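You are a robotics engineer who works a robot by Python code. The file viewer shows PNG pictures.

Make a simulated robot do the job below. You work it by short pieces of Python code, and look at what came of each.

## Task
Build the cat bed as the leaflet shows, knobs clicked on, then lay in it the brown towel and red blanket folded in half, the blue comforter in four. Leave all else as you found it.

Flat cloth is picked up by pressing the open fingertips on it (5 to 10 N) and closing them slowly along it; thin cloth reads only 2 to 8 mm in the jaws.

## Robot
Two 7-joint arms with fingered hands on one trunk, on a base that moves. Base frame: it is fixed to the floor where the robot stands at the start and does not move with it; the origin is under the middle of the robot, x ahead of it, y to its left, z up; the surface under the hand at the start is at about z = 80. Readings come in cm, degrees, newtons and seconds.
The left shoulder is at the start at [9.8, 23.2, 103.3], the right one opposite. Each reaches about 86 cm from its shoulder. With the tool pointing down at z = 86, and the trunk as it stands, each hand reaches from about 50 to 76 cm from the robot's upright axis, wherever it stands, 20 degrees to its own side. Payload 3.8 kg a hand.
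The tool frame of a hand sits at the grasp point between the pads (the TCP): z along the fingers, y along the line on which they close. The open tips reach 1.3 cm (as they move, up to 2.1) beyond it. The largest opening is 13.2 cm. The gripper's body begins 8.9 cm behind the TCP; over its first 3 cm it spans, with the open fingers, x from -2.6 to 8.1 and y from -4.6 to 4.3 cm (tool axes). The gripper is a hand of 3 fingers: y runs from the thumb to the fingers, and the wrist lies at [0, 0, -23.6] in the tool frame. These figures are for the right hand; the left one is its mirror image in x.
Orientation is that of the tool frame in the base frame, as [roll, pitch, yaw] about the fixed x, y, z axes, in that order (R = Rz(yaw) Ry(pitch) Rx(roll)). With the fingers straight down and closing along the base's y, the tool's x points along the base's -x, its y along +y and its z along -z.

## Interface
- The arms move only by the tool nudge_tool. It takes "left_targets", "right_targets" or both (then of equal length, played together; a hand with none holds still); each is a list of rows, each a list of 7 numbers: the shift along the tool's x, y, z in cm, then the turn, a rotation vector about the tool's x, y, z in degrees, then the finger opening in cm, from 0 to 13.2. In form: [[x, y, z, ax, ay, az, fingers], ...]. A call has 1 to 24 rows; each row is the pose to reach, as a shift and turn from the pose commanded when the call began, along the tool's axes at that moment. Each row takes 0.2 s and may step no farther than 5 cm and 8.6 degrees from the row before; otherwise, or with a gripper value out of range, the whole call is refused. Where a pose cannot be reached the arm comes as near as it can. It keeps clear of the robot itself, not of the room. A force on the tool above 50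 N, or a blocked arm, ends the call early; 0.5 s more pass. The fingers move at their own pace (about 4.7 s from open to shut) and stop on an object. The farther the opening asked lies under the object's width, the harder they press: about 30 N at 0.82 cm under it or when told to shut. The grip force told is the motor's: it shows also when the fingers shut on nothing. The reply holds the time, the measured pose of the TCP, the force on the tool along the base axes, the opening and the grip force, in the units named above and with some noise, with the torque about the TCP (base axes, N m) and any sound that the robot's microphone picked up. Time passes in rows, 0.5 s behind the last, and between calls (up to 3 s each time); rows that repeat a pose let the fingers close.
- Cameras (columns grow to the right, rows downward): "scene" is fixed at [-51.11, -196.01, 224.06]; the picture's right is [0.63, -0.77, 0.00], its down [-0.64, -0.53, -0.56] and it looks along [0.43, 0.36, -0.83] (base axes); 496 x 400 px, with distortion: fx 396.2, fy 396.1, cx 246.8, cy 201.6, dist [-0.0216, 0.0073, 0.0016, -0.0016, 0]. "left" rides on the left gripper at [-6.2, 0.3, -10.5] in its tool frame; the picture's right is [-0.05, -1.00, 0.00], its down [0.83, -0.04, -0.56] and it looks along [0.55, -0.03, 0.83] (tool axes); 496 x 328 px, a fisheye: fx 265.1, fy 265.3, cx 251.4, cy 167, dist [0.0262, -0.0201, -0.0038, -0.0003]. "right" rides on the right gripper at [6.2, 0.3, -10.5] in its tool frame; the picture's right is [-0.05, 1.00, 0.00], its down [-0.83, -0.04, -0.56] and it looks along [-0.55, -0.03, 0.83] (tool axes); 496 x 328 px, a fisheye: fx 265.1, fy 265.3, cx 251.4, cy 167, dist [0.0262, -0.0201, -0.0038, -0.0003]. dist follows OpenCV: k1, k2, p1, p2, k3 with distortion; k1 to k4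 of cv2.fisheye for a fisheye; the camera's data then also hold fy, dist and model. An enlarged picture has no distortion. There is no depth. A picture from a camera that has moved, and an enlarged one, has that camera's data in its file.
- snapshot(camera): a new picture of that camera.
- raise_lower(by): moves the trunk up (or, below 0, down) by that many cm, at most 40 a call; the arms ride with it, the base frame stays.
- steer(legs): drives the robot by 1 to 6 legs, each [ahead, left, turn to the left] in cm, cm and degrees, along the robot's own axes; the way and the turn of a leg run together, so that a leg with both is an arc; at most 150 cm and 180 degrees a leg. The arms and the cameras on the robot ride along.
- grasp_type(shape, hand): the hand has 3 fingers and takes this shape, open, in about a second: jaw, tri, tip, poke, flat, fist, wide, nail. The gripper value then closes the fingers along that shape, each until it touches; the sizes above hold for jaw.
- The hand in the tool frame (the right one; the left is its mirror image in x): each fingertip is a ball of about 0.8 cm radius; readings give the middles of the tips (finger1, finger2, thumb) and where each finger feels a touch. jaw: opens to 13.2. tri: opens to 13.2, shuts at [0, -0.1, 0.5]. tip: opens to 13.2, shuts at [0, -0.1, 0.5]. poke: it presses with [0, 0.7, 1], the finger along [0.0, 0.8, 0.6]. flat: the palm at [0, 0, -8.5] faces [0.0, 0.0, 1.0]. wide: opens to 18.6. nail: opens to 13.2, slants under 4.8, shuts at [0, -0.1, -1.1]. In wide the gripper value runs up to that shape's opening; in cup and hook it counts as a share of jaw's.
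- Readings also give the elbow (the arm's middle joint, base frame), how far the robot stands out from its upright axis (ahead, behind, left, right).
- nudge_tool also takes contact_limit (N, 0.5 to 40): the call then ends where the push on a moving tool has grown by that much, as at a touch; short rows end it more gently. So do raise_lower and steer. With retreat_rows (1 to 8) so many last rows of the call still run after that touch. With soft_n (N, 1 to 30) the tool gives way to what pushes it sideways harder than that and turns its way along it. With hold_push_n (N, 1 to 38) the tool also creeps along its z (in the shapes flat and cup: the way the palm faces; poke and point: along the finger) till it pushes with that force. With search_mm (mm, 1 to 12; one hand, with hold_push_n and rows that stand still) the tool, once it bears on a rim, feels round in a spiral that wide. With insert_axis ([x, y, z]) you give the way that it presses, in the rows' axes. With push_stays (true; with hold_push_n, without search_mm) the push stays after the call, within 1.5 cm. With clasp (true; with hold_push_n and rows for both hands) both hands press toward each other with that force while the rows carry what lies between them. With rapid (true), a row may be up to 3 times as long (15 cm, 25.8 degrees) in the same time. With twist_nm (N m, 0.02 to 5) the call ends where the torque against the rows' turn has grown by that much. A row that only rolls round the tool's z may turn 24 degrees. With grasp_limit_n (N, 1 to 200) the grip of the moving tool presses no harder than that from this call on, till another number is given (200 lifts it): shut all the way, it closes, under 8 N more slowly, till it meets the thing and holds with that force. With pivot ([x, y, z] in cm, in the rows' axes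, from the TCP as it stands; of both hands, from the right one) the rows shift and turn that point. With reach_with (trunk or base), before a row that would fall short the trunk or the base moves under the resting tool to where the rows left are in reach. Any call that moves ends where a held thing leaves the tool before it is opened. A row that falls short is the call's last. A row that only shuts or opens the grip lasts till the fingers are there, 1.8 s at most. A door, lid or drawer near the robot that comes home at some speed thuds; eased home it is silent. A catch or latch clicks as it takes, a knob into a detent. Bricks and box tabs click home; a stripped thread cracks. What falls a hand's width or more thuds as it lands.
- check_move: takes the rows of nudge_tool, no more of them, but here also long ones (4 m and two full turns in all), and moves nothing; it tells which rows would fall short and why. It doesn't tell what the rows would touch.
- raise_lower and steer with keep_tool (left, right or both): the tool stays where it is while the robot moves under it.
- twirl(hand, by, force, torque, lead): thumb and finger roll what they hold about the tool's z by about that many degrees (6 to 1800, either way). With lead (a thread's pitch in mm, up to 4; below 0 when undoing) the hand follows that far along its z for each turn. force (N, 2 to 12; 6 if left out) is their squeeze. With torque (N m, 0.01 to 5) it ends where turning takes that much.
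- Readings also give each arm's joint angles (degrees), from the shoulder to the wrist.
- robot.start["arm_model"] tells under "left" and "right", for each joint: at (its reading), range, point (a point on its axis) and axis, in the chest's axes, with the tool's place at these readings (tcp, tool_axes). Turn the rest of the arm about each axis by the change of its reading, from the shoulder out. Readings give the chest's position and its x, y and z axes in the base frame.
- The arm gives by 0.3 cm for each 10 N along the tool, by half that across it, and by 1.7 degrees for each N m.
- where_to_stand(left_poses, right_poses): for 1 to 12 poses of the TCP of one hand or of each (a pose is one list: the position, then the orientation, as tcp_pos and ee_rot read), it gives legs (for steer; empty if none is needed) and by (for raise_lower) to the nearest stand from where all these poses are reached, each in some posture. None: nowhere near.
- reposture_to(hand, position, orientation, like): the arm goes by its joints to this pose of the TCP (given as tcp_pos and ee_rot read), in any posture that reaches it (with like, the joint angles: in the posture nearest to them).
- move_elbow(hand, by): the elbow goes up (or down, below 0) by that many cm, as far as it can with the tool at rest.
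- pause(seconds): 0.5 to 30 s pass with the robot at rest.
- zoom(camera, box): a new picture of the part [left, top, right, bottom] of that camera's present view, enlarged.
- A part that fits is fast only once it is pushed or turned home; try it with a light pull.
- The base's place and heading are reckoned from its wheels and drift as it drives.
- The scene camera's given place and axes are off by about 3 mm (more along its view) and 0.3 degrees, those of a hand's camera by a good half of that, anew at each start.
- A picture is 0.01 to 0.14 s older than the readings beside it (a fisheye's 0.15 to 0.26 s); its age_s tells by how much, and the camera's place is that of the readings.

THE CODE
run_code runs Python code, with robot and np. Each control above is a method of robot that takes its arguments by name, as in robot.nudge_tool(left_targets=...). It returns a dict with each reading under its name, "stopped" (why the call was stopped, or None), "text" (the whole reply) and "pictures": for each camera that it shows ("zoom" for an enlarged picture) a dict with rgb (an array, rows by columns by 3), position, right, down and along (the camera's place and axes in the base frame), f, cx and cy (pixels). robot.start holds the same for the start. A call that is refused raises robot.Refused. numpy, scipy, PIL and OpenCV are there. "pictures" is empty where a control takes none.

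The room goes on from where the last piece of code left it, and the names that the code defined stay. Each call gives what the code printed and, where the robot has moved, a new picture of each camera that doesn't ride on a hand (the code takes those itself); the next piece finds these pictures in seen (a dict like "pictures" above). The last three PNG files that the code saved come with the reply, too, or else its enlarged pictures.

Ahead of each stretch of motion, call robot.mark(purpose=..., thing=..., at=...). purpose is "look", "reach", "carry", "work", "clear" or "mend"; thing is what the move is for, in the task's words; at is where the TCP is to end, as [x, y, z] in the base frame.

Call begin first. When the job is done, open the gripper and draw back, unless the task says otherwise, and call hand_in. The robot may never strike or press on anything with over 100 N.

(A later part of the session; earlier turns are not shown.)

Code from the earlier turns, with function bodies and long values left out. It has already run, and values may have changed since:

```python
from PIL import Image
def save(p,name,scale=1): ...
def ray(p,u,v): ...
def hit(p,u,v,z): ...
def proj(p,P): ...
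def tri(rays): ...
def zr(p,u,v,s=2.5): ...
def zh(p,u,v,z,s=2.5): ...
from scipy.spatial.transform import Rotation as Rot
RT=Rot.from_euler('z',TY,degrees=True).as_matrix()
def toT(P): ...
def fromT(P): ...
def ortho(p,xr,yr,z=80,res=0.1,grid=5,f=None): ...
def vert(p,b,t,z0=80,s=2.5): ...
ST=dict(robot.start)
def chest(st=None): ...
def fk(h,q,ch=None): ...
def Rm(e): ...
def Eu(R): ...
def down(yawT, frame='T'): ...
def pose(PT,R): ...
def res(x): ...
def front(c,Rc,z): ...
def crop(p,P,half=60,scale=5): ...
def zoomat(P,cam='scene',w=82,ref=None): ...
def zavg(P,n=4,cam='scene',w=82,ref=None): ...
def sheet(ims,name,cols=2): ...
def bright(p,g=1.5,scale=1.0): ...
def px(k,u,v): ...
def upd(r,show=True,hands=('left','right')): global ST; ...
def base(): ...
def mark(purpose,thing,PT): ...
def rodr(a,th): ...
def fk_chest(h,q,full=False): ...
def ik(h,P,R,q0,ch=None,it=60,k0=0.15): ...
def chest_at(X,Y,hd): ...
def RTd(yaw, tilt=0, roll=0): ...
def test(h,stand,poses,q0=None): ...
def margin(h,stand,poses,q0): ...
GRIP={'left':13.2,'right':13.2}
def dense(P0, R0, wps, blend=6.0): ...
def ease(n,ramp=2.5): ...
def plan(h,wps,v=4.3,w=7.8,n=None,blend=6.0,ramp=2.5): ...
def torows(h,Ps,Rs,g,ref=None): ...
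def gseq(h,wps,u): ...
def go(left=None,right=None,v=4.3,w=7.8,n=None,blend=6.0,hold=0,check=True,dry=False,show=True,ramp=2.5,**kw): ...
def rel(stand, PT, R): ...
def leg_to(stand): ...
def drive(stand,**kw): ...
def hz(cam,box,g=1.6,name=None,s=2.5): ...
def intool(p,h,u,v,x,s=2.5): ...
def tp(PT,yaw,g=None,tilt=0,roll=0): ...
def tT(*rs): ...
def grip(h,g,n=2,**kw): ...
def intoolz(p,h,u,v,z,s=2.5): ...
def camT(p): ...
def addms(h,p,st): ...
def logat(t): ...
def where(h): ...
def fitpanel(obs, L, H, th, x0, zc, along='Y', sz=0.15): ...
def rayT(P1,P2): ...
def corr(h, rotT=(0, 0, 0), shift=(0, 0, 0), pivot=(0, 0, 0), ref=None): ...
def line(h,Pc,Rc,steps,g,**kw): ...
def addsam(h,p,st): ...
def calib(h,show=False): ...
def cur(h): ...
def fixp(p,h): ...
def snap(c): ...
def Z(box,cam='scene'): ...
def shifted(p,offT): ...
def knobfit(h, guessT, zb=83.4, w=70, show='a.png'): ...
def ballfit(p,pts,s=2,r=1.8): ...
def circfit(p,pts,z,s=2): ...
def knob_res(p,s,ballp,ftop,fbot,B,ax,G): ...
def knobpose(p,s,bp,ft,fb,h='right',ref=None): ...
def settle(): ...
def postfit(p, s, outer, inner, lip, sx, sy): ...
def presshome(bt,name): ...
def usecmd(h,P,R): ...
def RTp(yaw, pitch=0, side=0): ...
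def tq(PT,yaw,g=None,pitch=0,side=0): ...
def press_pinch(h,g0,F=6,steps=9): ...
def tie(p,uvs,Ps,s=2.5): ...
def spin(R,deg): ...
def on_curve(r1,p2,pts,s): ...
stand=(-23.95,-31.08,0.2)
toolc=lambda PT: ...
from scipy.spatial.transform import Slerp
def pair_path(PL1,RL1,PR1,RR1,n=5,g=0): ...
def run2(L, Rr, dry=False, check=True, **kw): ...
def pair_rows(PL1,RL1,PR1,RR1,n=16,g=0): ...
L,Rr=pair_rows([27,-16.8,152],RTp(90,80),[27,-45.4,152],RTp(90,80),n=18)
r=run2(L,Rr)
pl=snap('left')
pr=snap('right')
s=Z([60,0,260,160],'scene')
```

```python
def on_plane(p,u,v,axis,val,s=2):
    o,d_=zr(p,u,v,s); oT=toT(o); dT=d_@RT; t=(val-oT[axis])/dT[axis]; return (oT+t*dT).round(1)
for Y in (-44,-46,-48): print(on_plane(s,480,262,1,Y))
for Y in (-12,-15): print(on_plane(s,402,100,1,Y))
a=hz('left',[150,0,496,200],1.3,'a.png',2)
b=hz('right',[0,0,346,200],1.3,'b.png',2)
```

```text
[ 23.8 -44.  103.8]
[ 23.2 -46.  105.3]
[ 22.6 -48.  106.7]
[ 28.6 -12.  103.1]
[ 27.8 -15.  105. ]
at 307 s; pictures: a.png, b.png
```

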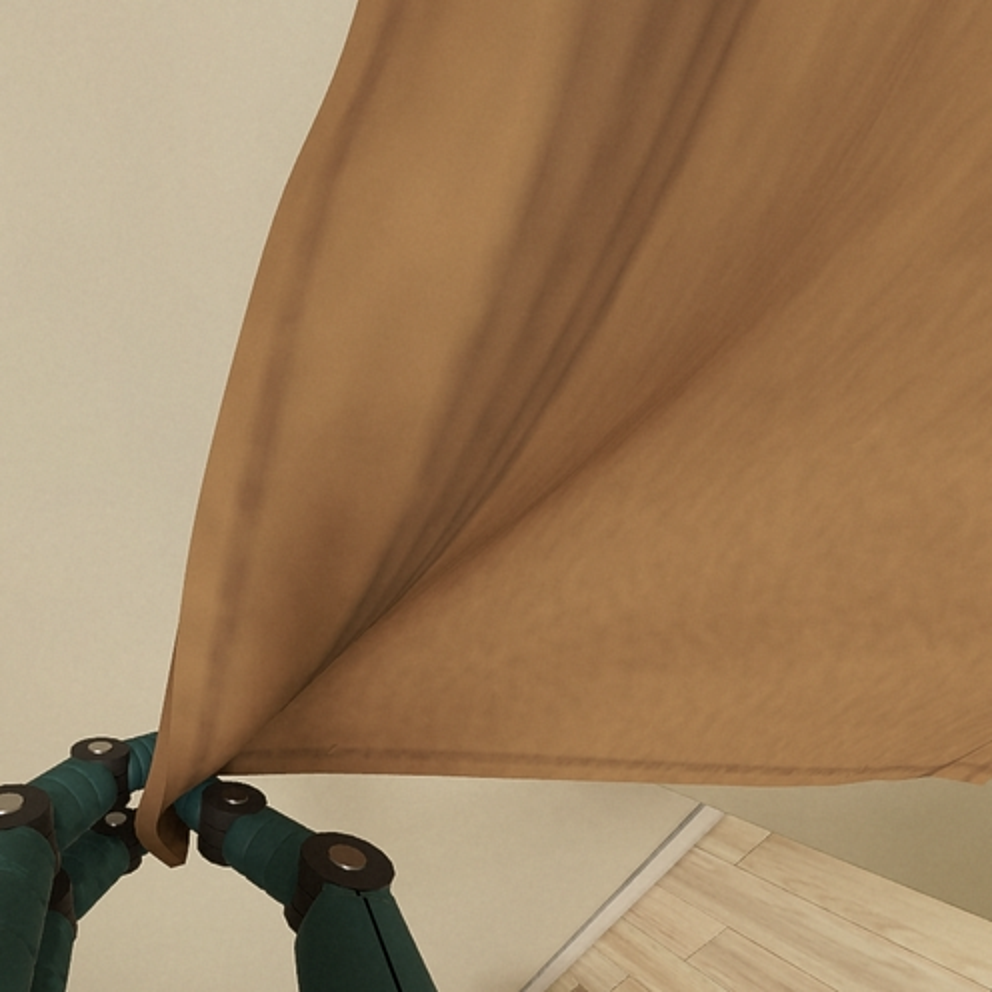

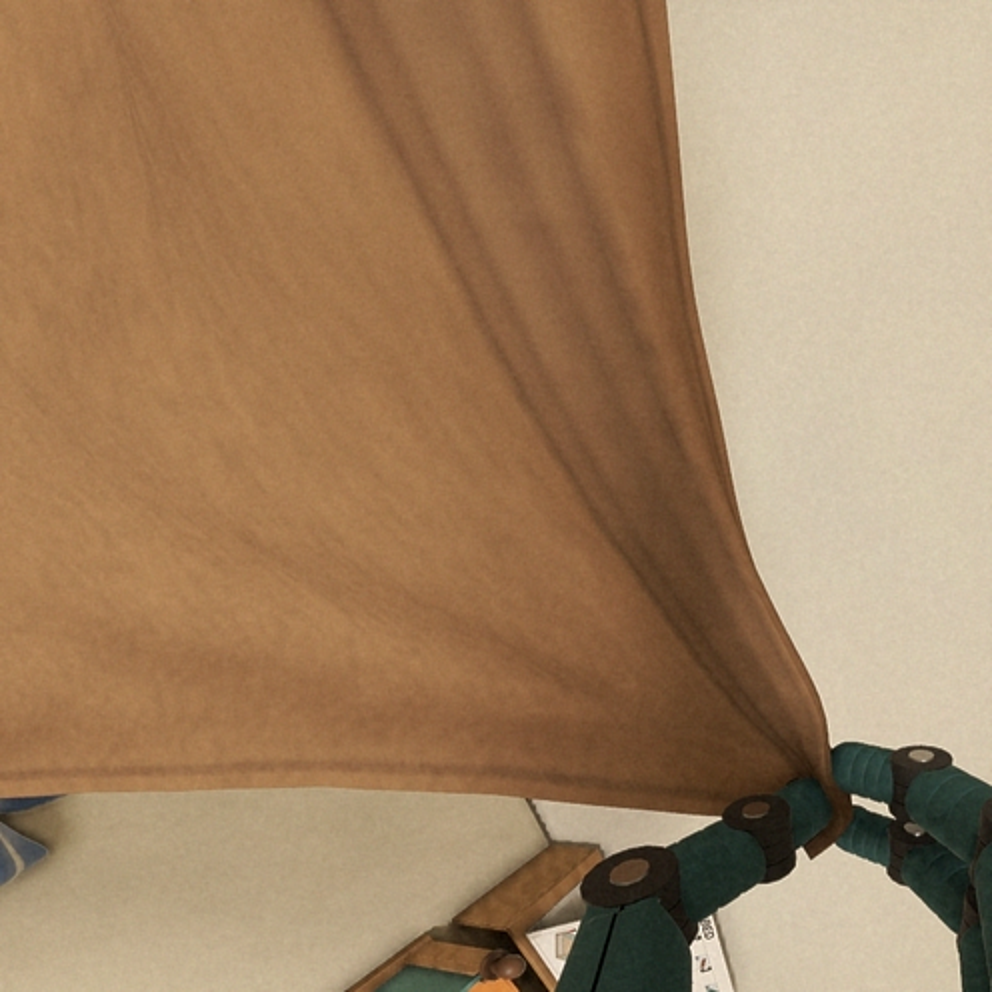

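```python
a=hz('left',[190,90,320,220],1.8,'a.png',2)
b=hz('right',[180,85,310,215],1.8,'b.png',2)
print(ST['left_fingertips'],ST['right_fingertips'])
```

```text
[[-1.24, 0.65, 0.62], [1.25, 0.19, 0.48], [-0.05, -0.34, 0.45]] [[1.22, 0.77, 0.27], [-1.2, 0.77, 0.31], [0.01, -0.76, 0.04]]
at 307 s; pictures: a.png, b.png
```

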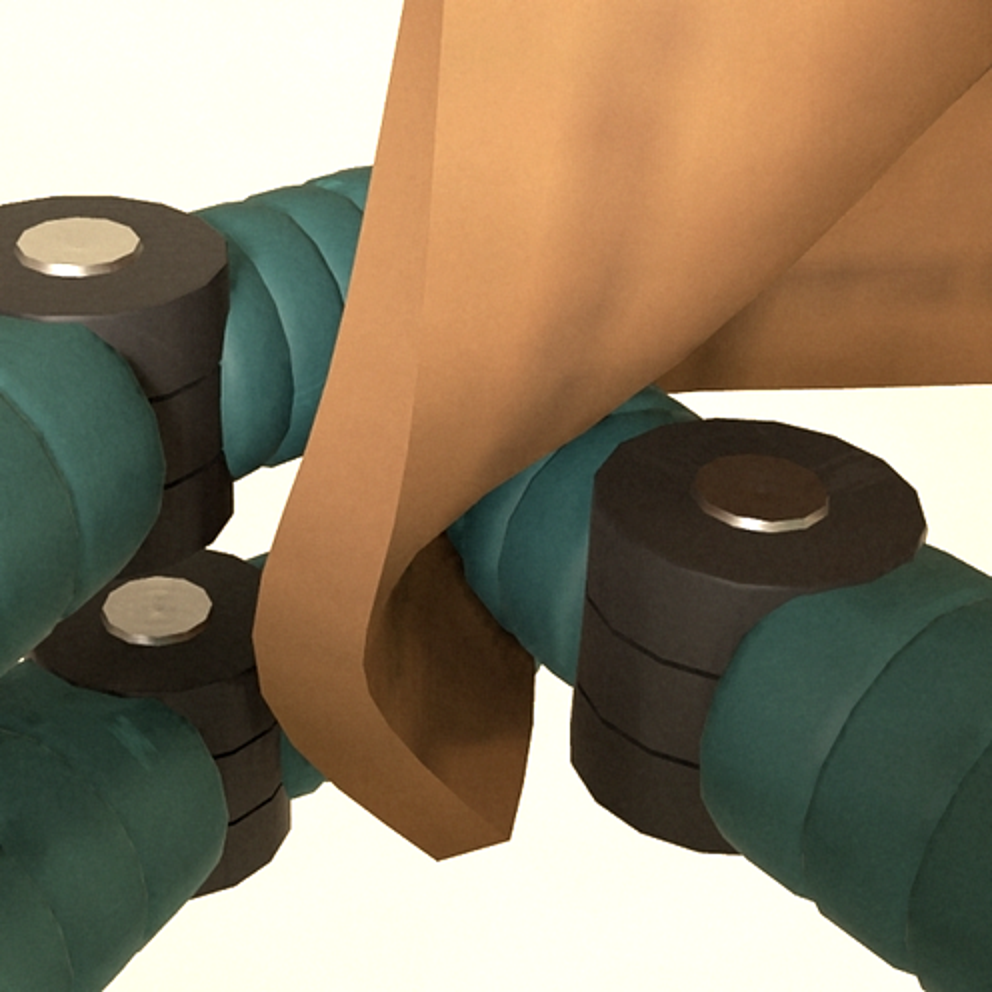

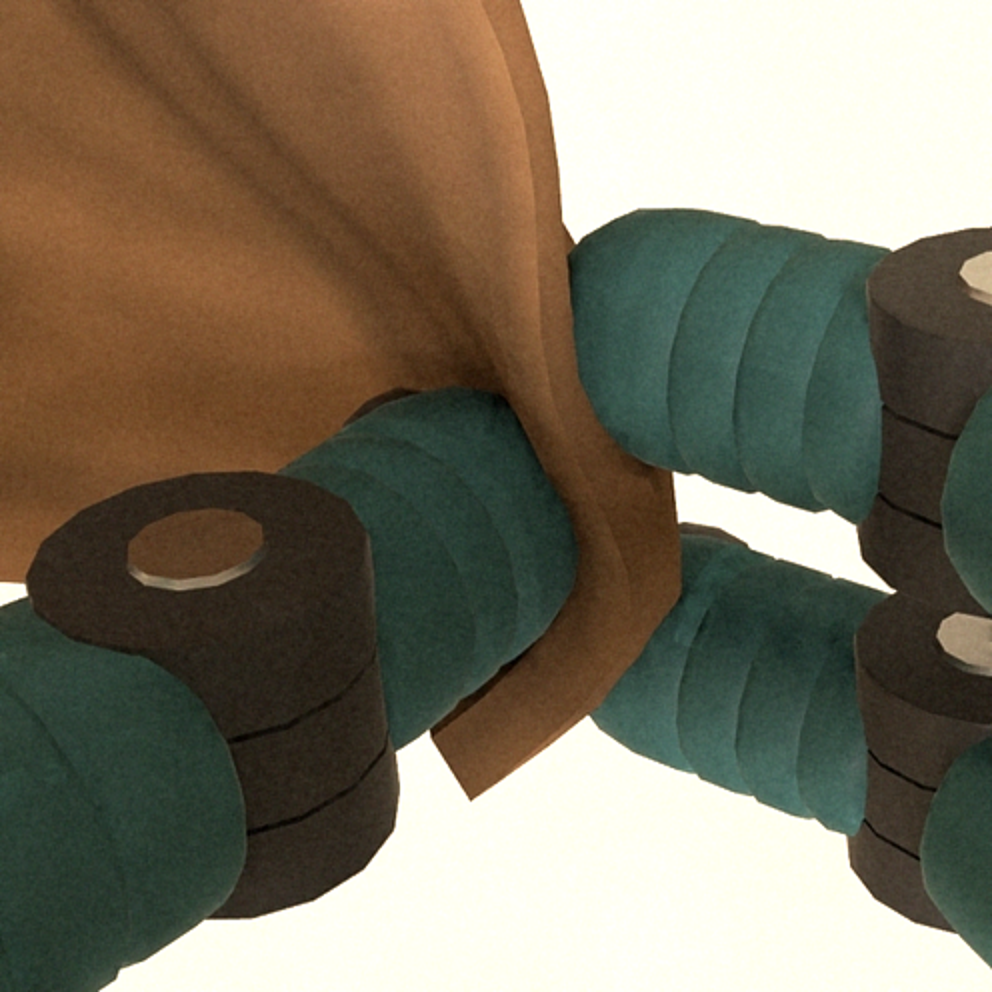

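```python
mark('carry','brown towel',[28,-95.2,152])
r=drive((-23,-109.5,0))
where('left');where('right')
s=Z([130,0,350,200],'scene'); bright(s,1.3,2).save('a.png')
pl=snap('left'); pr=snap('right'); bright(pl,1.3,2).save('b.png'); bright(pr,1.3,2).save('c.png')
```

```text
leg [0.8, -78.4, -0.2]
t 314.4 stopped: None
  left T [ 27.96 -95.31 151.95] rotT [100.    0.1  90.6] F(T) [-1.6 -0.9 -1.9] tq [-0.02 -0.26  0.11] w 0.0 gf 30.3 q [138.8, 65.5, -59.5, 99.3, -118.4, 90.0, -119.4]
  right T [  28.4  -123.93  151.97] rotT [100.4   0.   90.9] F(T) [ 0.1  0.  -0.8] tq [-0.02 -0.02  0.08] w 0.84 gf 30.5 q [139.4, 65.1, -60.1, 98.7, -118.0, 90.2, -119.5]
base (array([ -22.64, -110.16]), 0.8999999999999986)
left T [ 27.97 -95.29 151.96] rotT [100.03   0.14  90.6 ]
right T [  28.36 -123.95  152.  ] rotT [100.4   -0.    90.92]
at 315 s; pictures: scene, a.png, b.png, c.png
```

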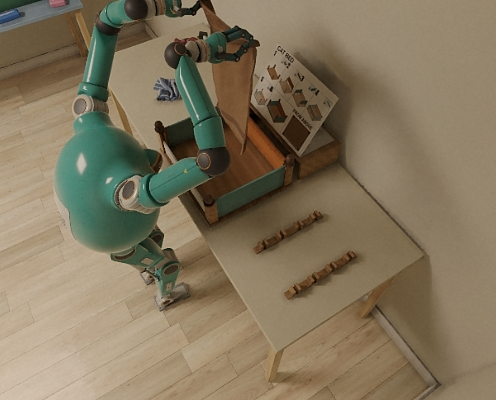

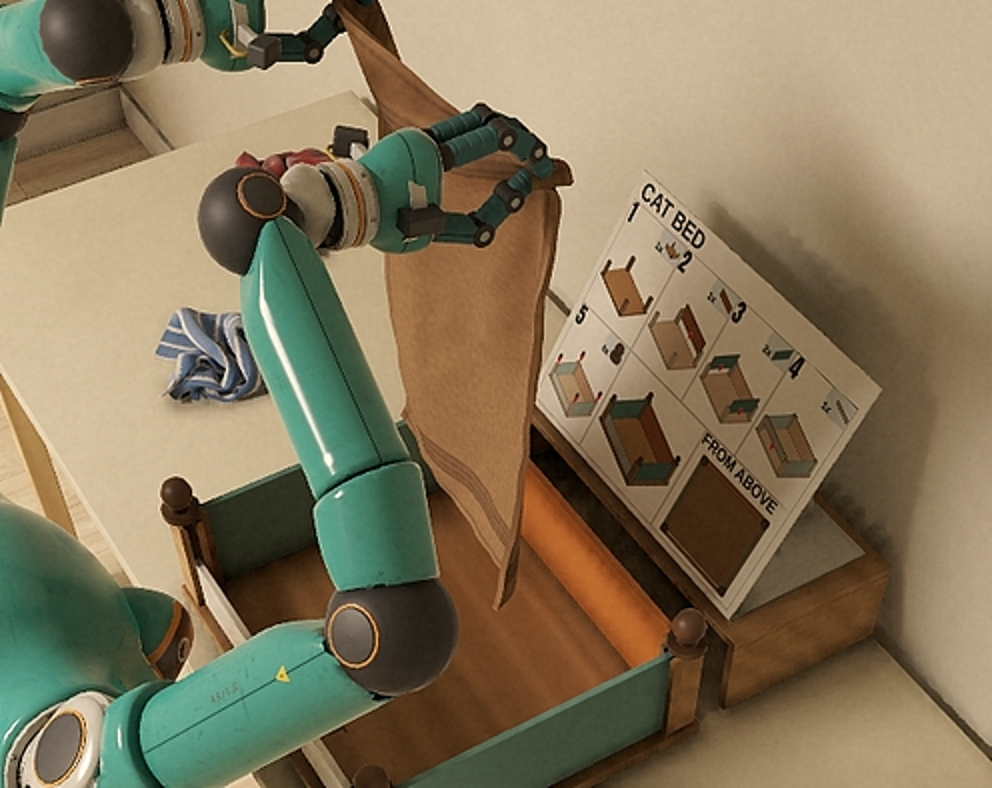

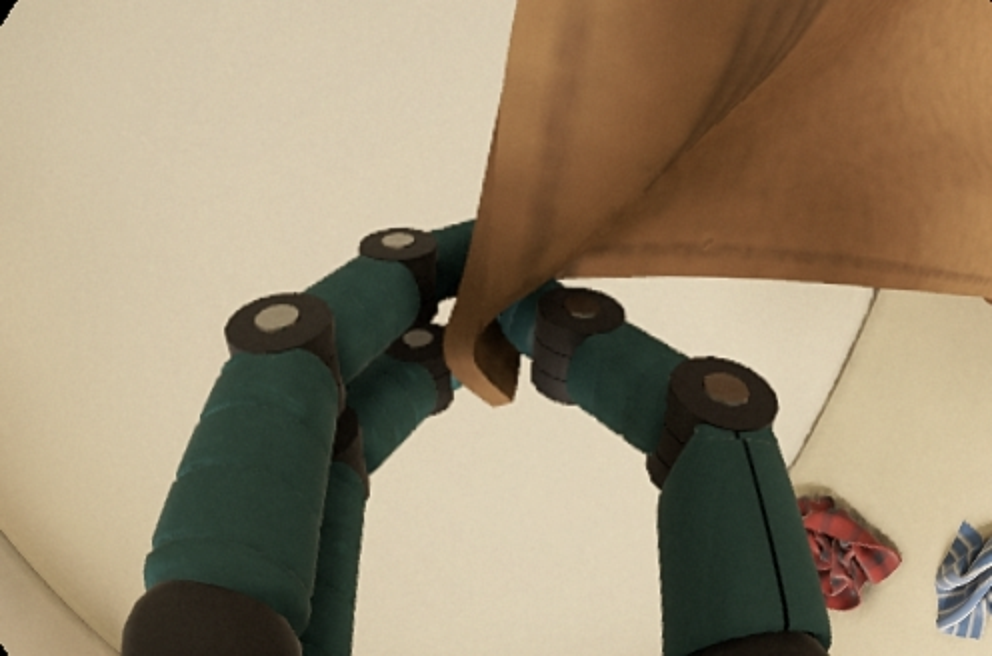

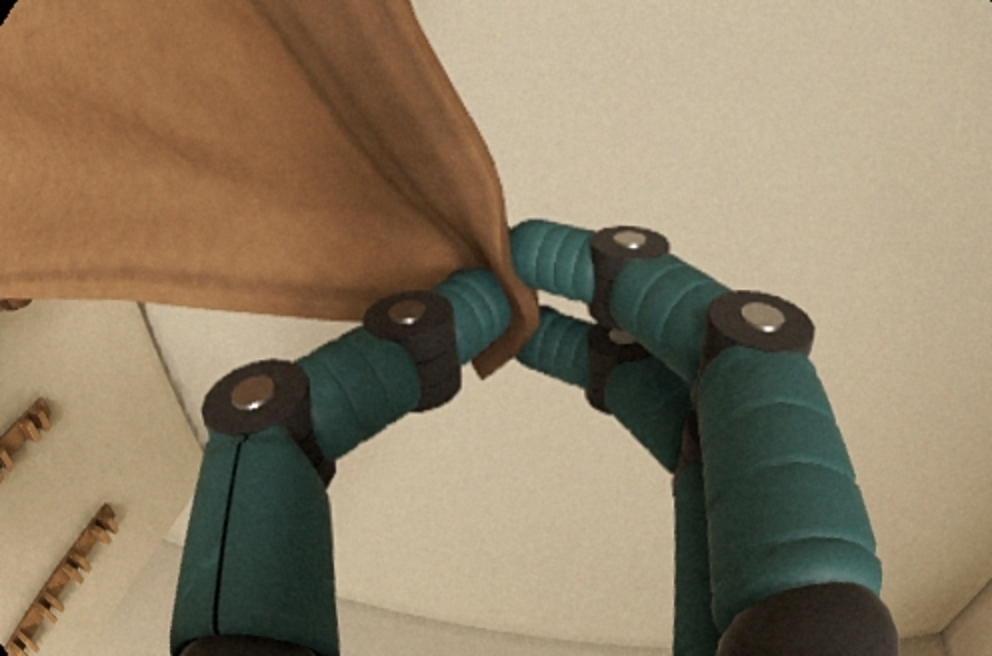

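```python
s1=Z([215,15,275,65],'scene'); bright(s1,1.6,2).save('a.png')
P,R=cur('right'); tr_=[P+R@np.array(t) for t in ST['right_fingertips']]
print((proj(s1,np.array(tr_))*2).round(0), [toT(t) for t in tr_])
b=hz('right',[0,90,130,220],1.3,'b.png',2)
a=hz('left',[370,80,496,206],1.3,'c.png',2)
```

```text
[[556. 443.]
 [626. 508.]
 [567. 551.]] [array([  28.75, -122.72,  152.71]), array([  28.83, -125.14,  152.7 ]), array([  28.27, -123.94,  151.25])]
at 316 s; pictures: a.png, b.png, c.png
```

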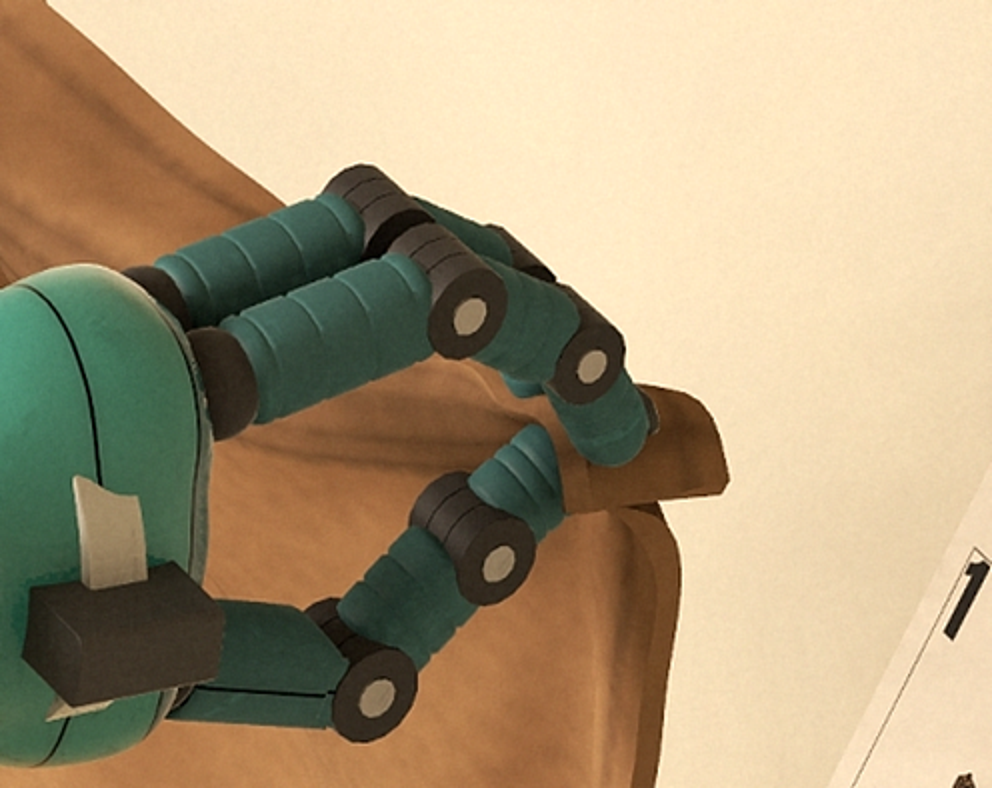

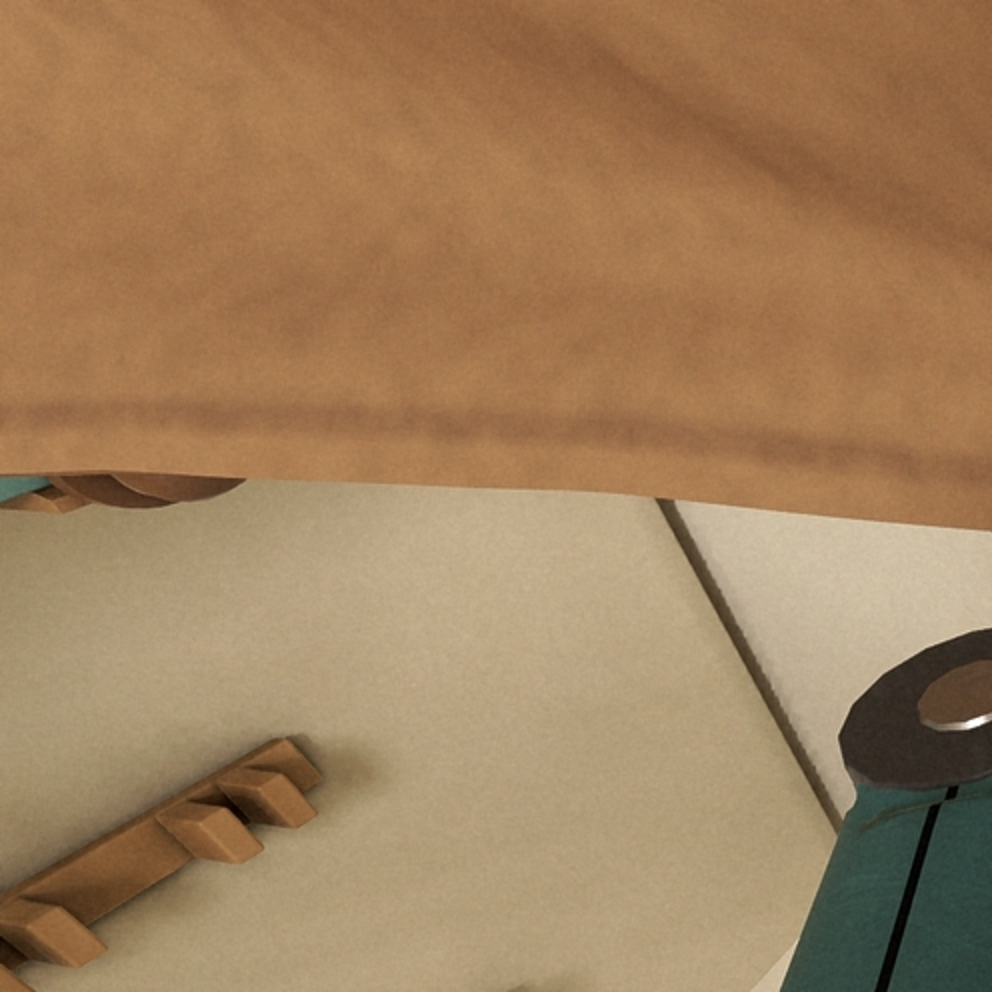

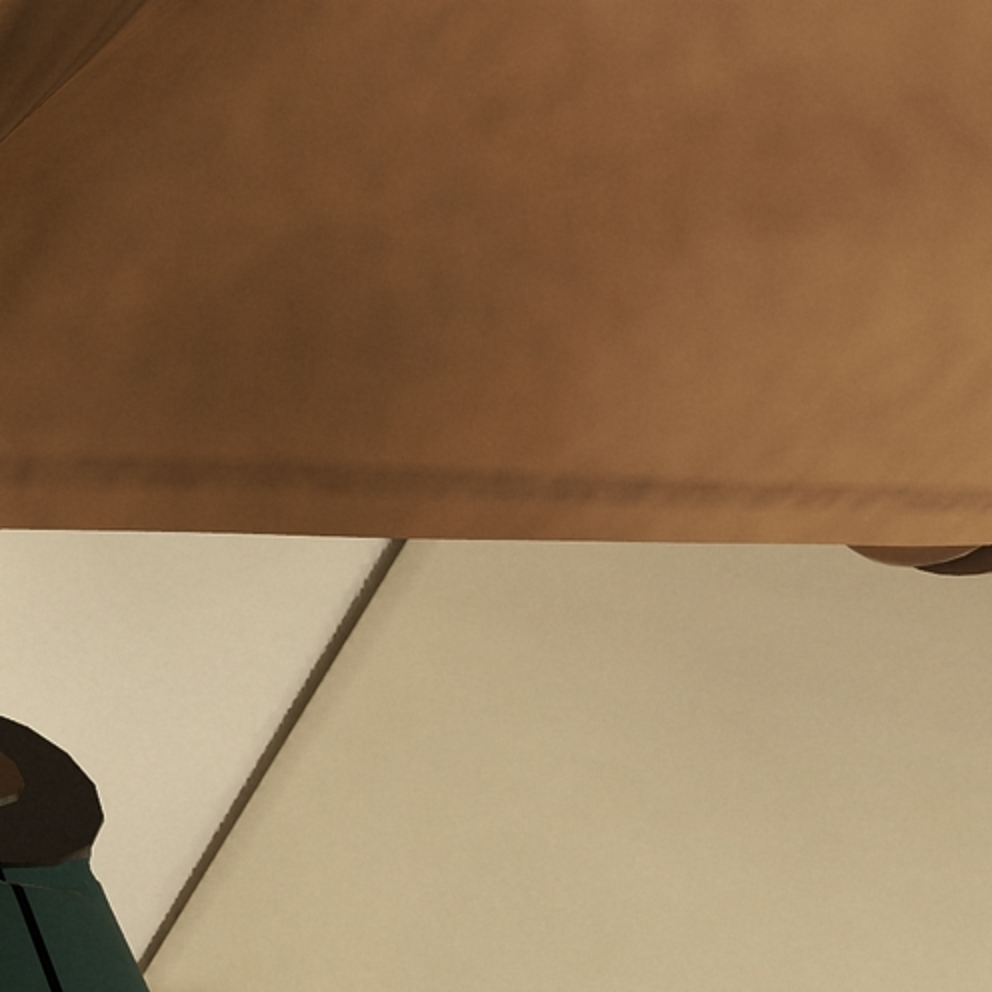

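```python
for uv,t in (((603,425),tr_[1]),((527,462),tr_[2])):
    for dzz in (0,-0.4): print(toT(t)-on_plane(s1,*uv,2,toT(t)[2]+dzz))
# knobs seen from the hand cameras
print('BR knob', toT(zh(b,170,440,97.5,2)), 'BL knob',toT(zh(a,915,500,97.5,2)))
s=Z([190,70,290,180],'scene'); bright(s,1.3,2).save('a.png')
```

```text
[-0.97 -2.44  0.  ]
[-1.37 -2.94  0.4 ]
[-0.83 -2.84  0.05]
[-1.13 -3.34  0.45]
BR knob [  43.66 -132.39   97.5 ] BL knob [ 42.83 -87.27  97.5 ]
at 316 s; pictures: a.png
```

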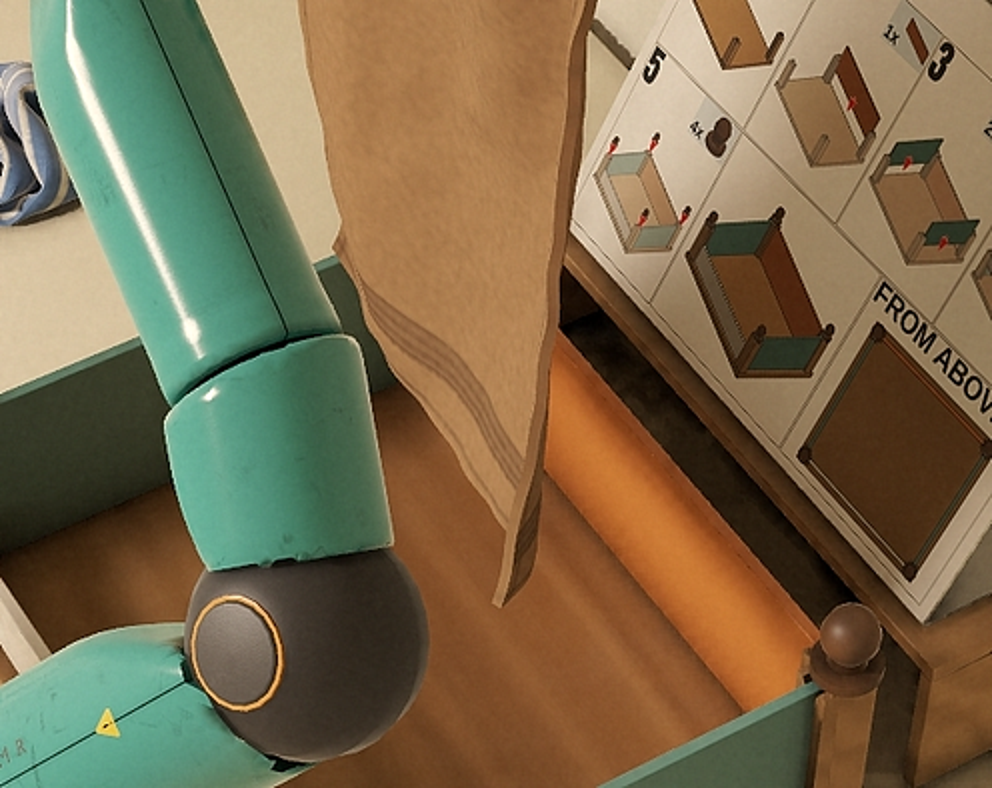

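```python
stand=(-22.64,-110.16,0.9); YC=-109.85; HS=14.9
path=[('hang',12.5,134,55),('touch',13,129,52),('mid',26,118,42),('far',38,108,30),('back',26,101,15),('end',14,84,0)]
test('left',stand,[(n,[x,YC+HS,z],RTp(90,p)) for n,x,z,p in path])
test('right',stand,[(n,[x,YC-HS,z],RTp(90,p)) for n,x,z,p in path])
mark('carry','brown towel',[13,YC+HS,134])
L,Rr=pair_rows([13,YC+HS,134],RTp(90,55),[13,YC-HS,134],RTp(90,55),n=18)
r=run2(L,Rr)
s=Z([130,40,310,220],'scene'); bright(s,1.3,2).save('a.png')
pl=snap('left'); pr=snap('right'); bright(pl,1.3,2).save('b.png'); bright(pr,1.3,2).save('c.png')
```

```text
hang       err 0.00 [148.  78. -65. 130. -81.  99. -95.] elbow [ -6. -66. 140.]
  touch      err 0.00 [145.  79. -68. 136. -82.  95. -91.] elbow [ -5. -65. 139.]
  mid        err 0.00 [126.  73. -79. 124. -99.  82. -99.] elbow [  1. -66. 134.]
  far        err 0.00 [ 115.   59.  -85.   94.  -97.   73. -117.] elbow [  8. -71. 129.]
  back       err 0.00 [ 111.   64.  -86.  112.  -89.   76. -108.] elbow [  7. -68. 127.]
  end        err 0.00 [ 95.  59. -95. 123. -99.  68. -96.] elbow [  8. -68. 119.]
  hang       err 0.00 [149.  77. -65. 130. -81. 101. -93.] elbow [  -5. -154.  140.]
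  touch      err 0.00 [146.  79. -68. 136. -81.  97. -89.] elbow [  -4. -154.  139.]
  mid        err 0.00 [126.  74. -79. 125. -98.  83. -98.] elbow [   2. -154.  134.]
  far        err 0.00 [ 115.   61.  -85.   96.  -98.   73. -116.] elbow [   9. -149.  129.]
  back       err 0.00 [ 111.   65.  -86.  114.  -89.   77. -106.] elbow [   7. -152.  128.]
  end        err 0.00 [ 95.  60. -96. 124. -99.  68. -94.] elbow [   9. -152.  119.]
hands apart 28.7..29.8 rows 18
left max step 1.5 cm 1.6 deg
right max step 1.5 cm 1.5 deg
t 320.1 stopped: None
  left T [ 13.01 -94.96 133.98] rotT [124.7  -0.2  90.3] F(T) [-0.9 -0.5 -1.7] tq [ 0.02 -0.28  0.07] w 0.0 gf 29.7 q [140.8, 75.7, -56.6, 129.2, -83.8, 103.4, -95.2]
  right T [  12.95 -124.74  133.96] rotT [125.3   0.1  90. ] F(T) [-0.   0.1 -0.6] tq [0.   0.   0.05] w 0.82 gf 29.6 q [144.9, 75.6, -60.9, 129.0, -82.2, 102.6, -93.4]
   * left joints allow a turn about the tool's z of : [70.0, -270.0]
   * right joints allow a turn about the tool's z of : [260.0, -80.0]
at 321 s; pictures: scene, a.png, b.png, c.png
```

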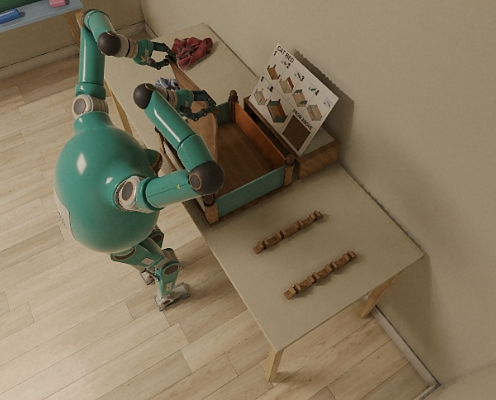

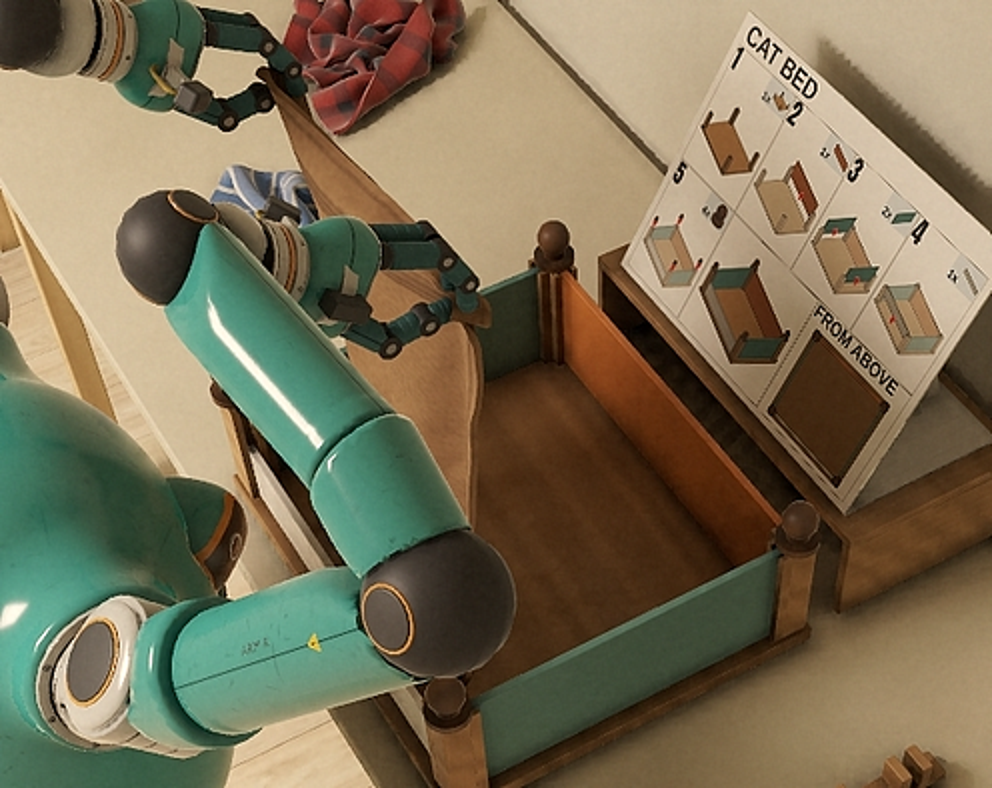

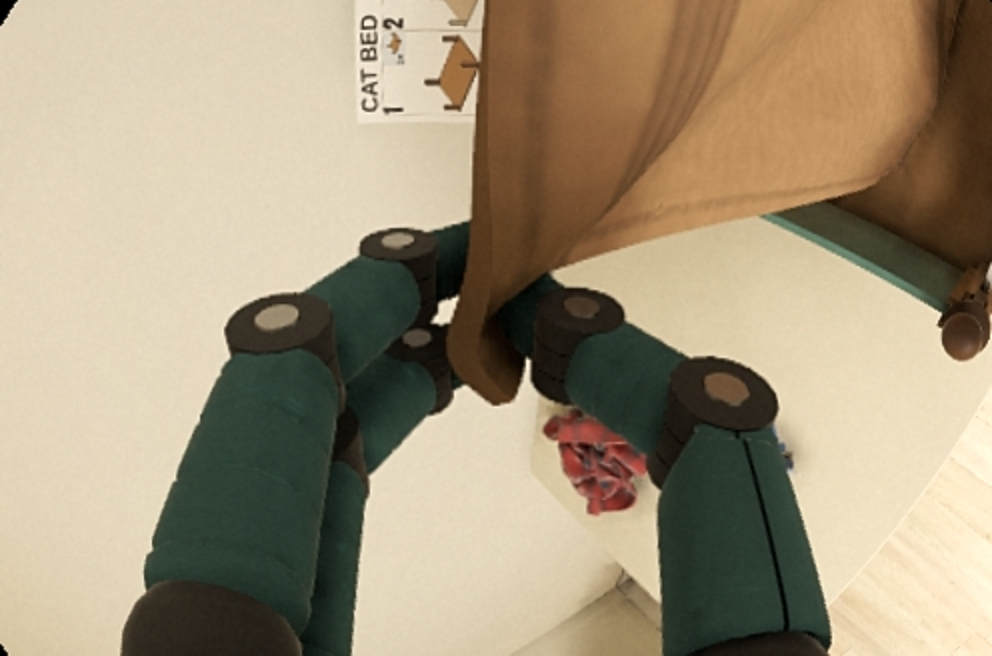

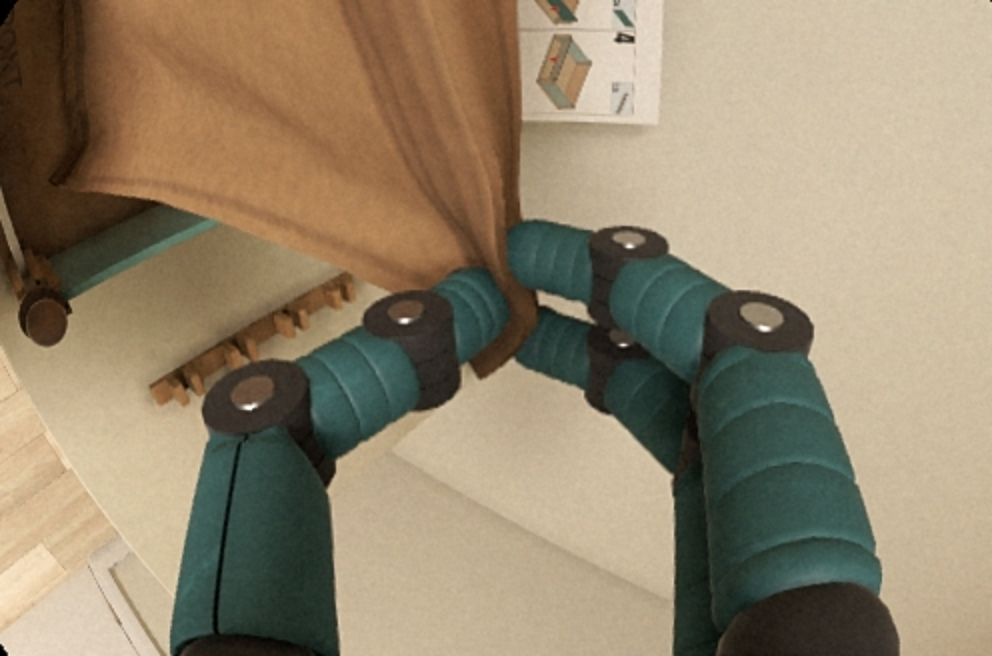

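```python
a=hz('left',[340,0,496,190],1.6,'a.png',2)
b=hz('right',[0,0,156,190],1.6,'b.png',2)
```

```text
at 324 s; pictures: a.png, b.png
```

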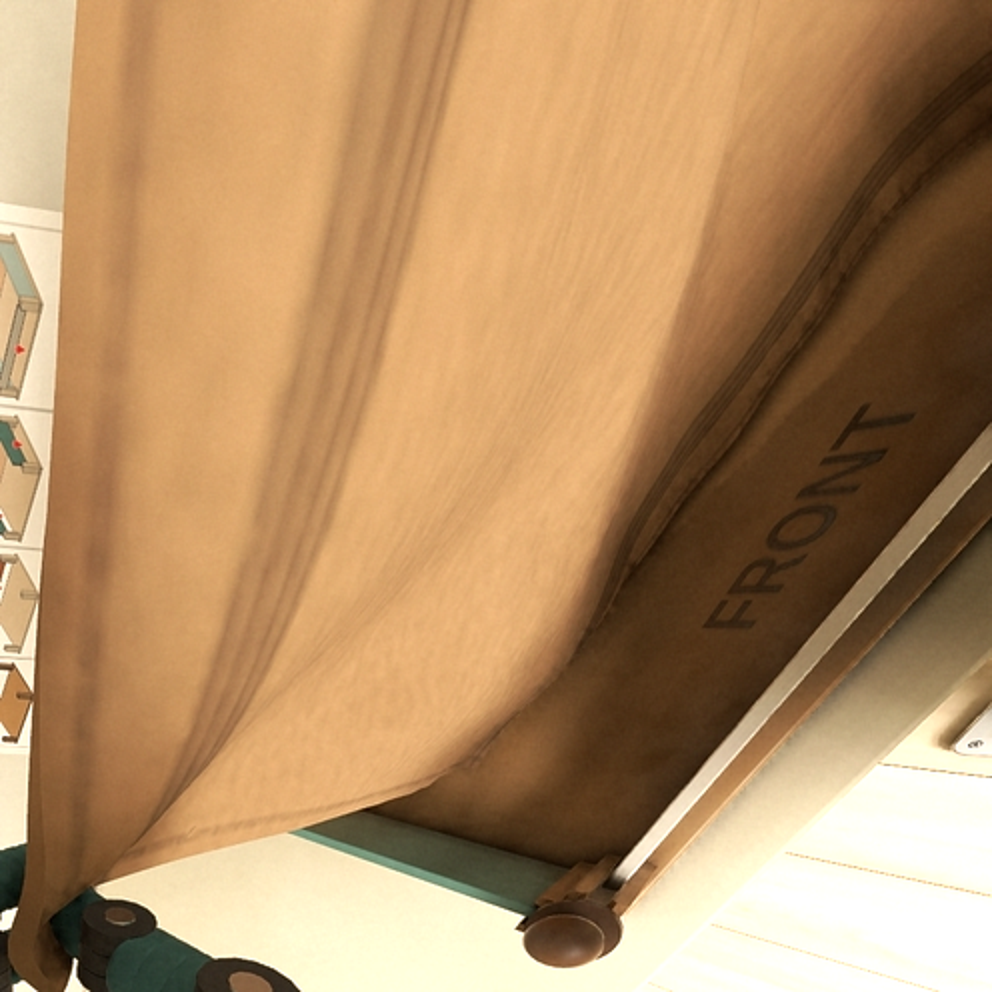

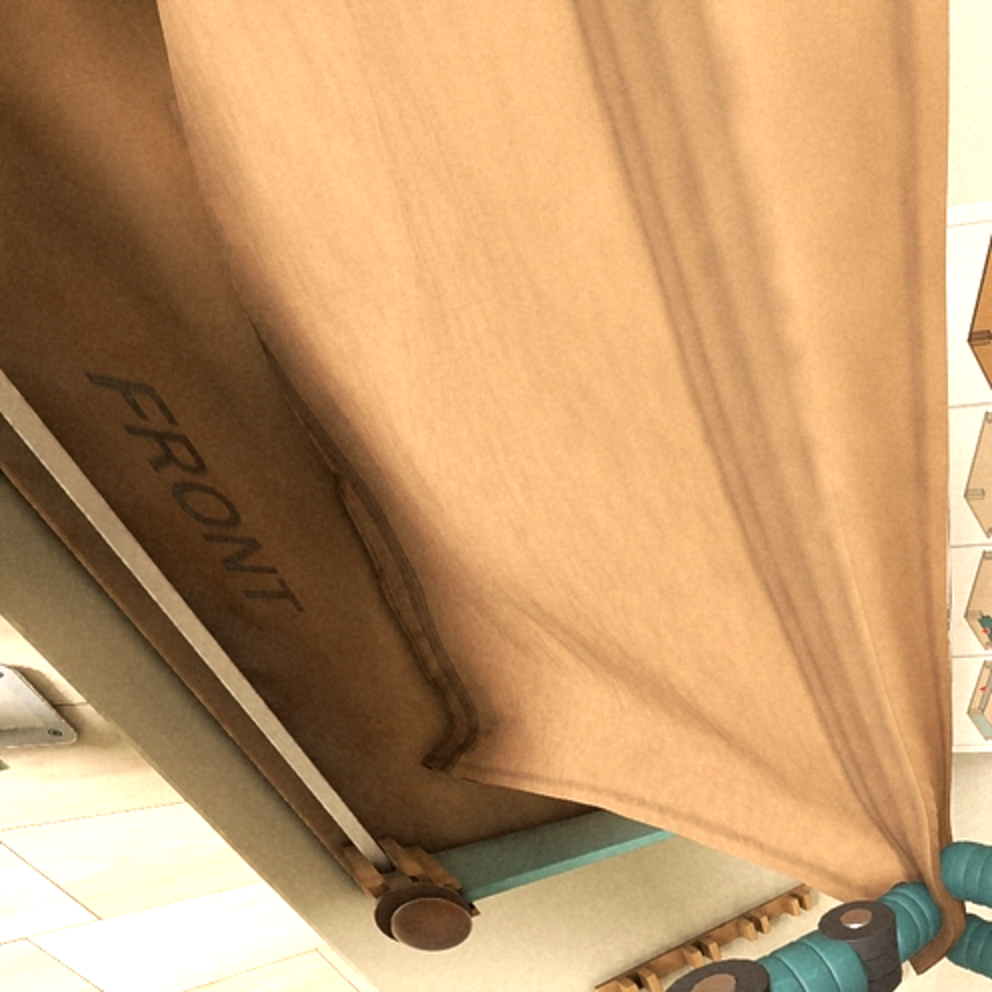

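```python
a=hz('left',[300,0,496,200],1.6); b=hz('right',[0,0,196,200],1.6)
from PIL import ImageEnhance
def gam(im,g=0.6): return Image.fromarray((255*(np.asarray(im)/255.)**g).astype(np.uint8))
def pairview(a,b,xr,yr,z,res=0.05,name='a.png',g=0.6):
    A=gam(ortho(a,xr,yr,z,res),g); Bm=gam(ortho(b,xr,yr,z,res),g)
    im=Image.new('RGB',(A.width,A.height*2+4)); im.paste(A,(0,0)); im.paste(Bm,(0,A.height+4)); im.save(name)
pairview(a,b,(2,26),(-136,-84),81.6)
print(toT(zh(a,0,0,81.6,2)))
```

```text
[ 115.09 -174.93   81.6 ]
at 324 s; pictures: a.png
```

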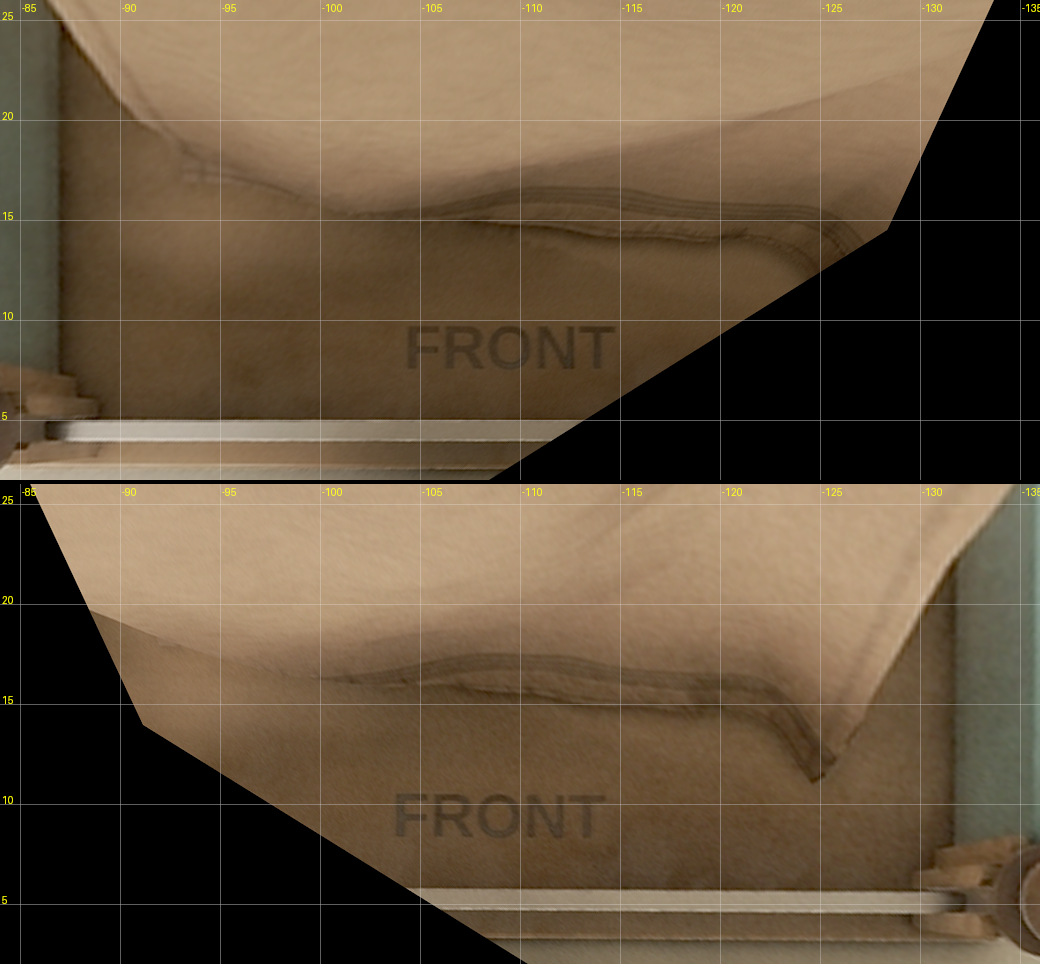

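```python
sx=Z([190,70,290,180],'scene')
for Y in (-120.5,-121.5,-122.5): print('right corner',on_plane(sx,498,604,1,Y))
for Y in (-89,-90,-91): print('left corner',on_plane(sx,333,250,1,Y))
a=hz('left',[380,0,496,110],2.2,'a.png',2); b=hz('right',[0,20,110,130],2.2,'b.png',2)
for x in (9,10,11):
    test('left',stand,[('x%d'%x,[x,YC+HS,135],RTp(90,55)),('p60',[x,YC+HS,135],RTp(90,62))])
print([ (j['range']) for j in robot.start['arm_model']['left']['joints']] if 'joints' in robot.start['arm_model']['left'] else robot.start['arm_model']['left'].keys())
```

```text
right corner [  26.3 -120.5  101.4]
right corner [  25.7 -121.5  102.7]
right corner [  25.1 -122.5  104.1]
left corner [ 32.9 -89.  100.3]
left corner [ 32.4 -90.  101.3]
left corner [ 31.9 -91.  102.3]
  x9         err 0.00 [151.  77. -61. 130. -76. 103. -92.] elbow [ -7. -66. 141.]
  p60        err 0.00 [151.  78. -59. 136. -81. 103. -89.] elbow [ -7. -66. 141.]
  x10        err 0.00 [151.  77. -62. 130. -77. 102. -94.] elbow [ -6. -66. 141.]
  p60        err 0.00 [150.  78. -60. 135. -82. 102. -90.] elbow [ -7. -66. 141.]
  x11        err 0.00 [150.  77. -63. 129. -79. 101. -95.] elbow [ -6. -66. 141.]
  p60        err 0.00 [150.  78. -62. 135. -84. 101. -91.] elbow [ -6. -66. 140.]
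dict_keys(['at', 'range', 'point', 'axis', 'slides', 'tcp', 'tool_axes'])
at 324 s; pictures: a.png, b.png
```

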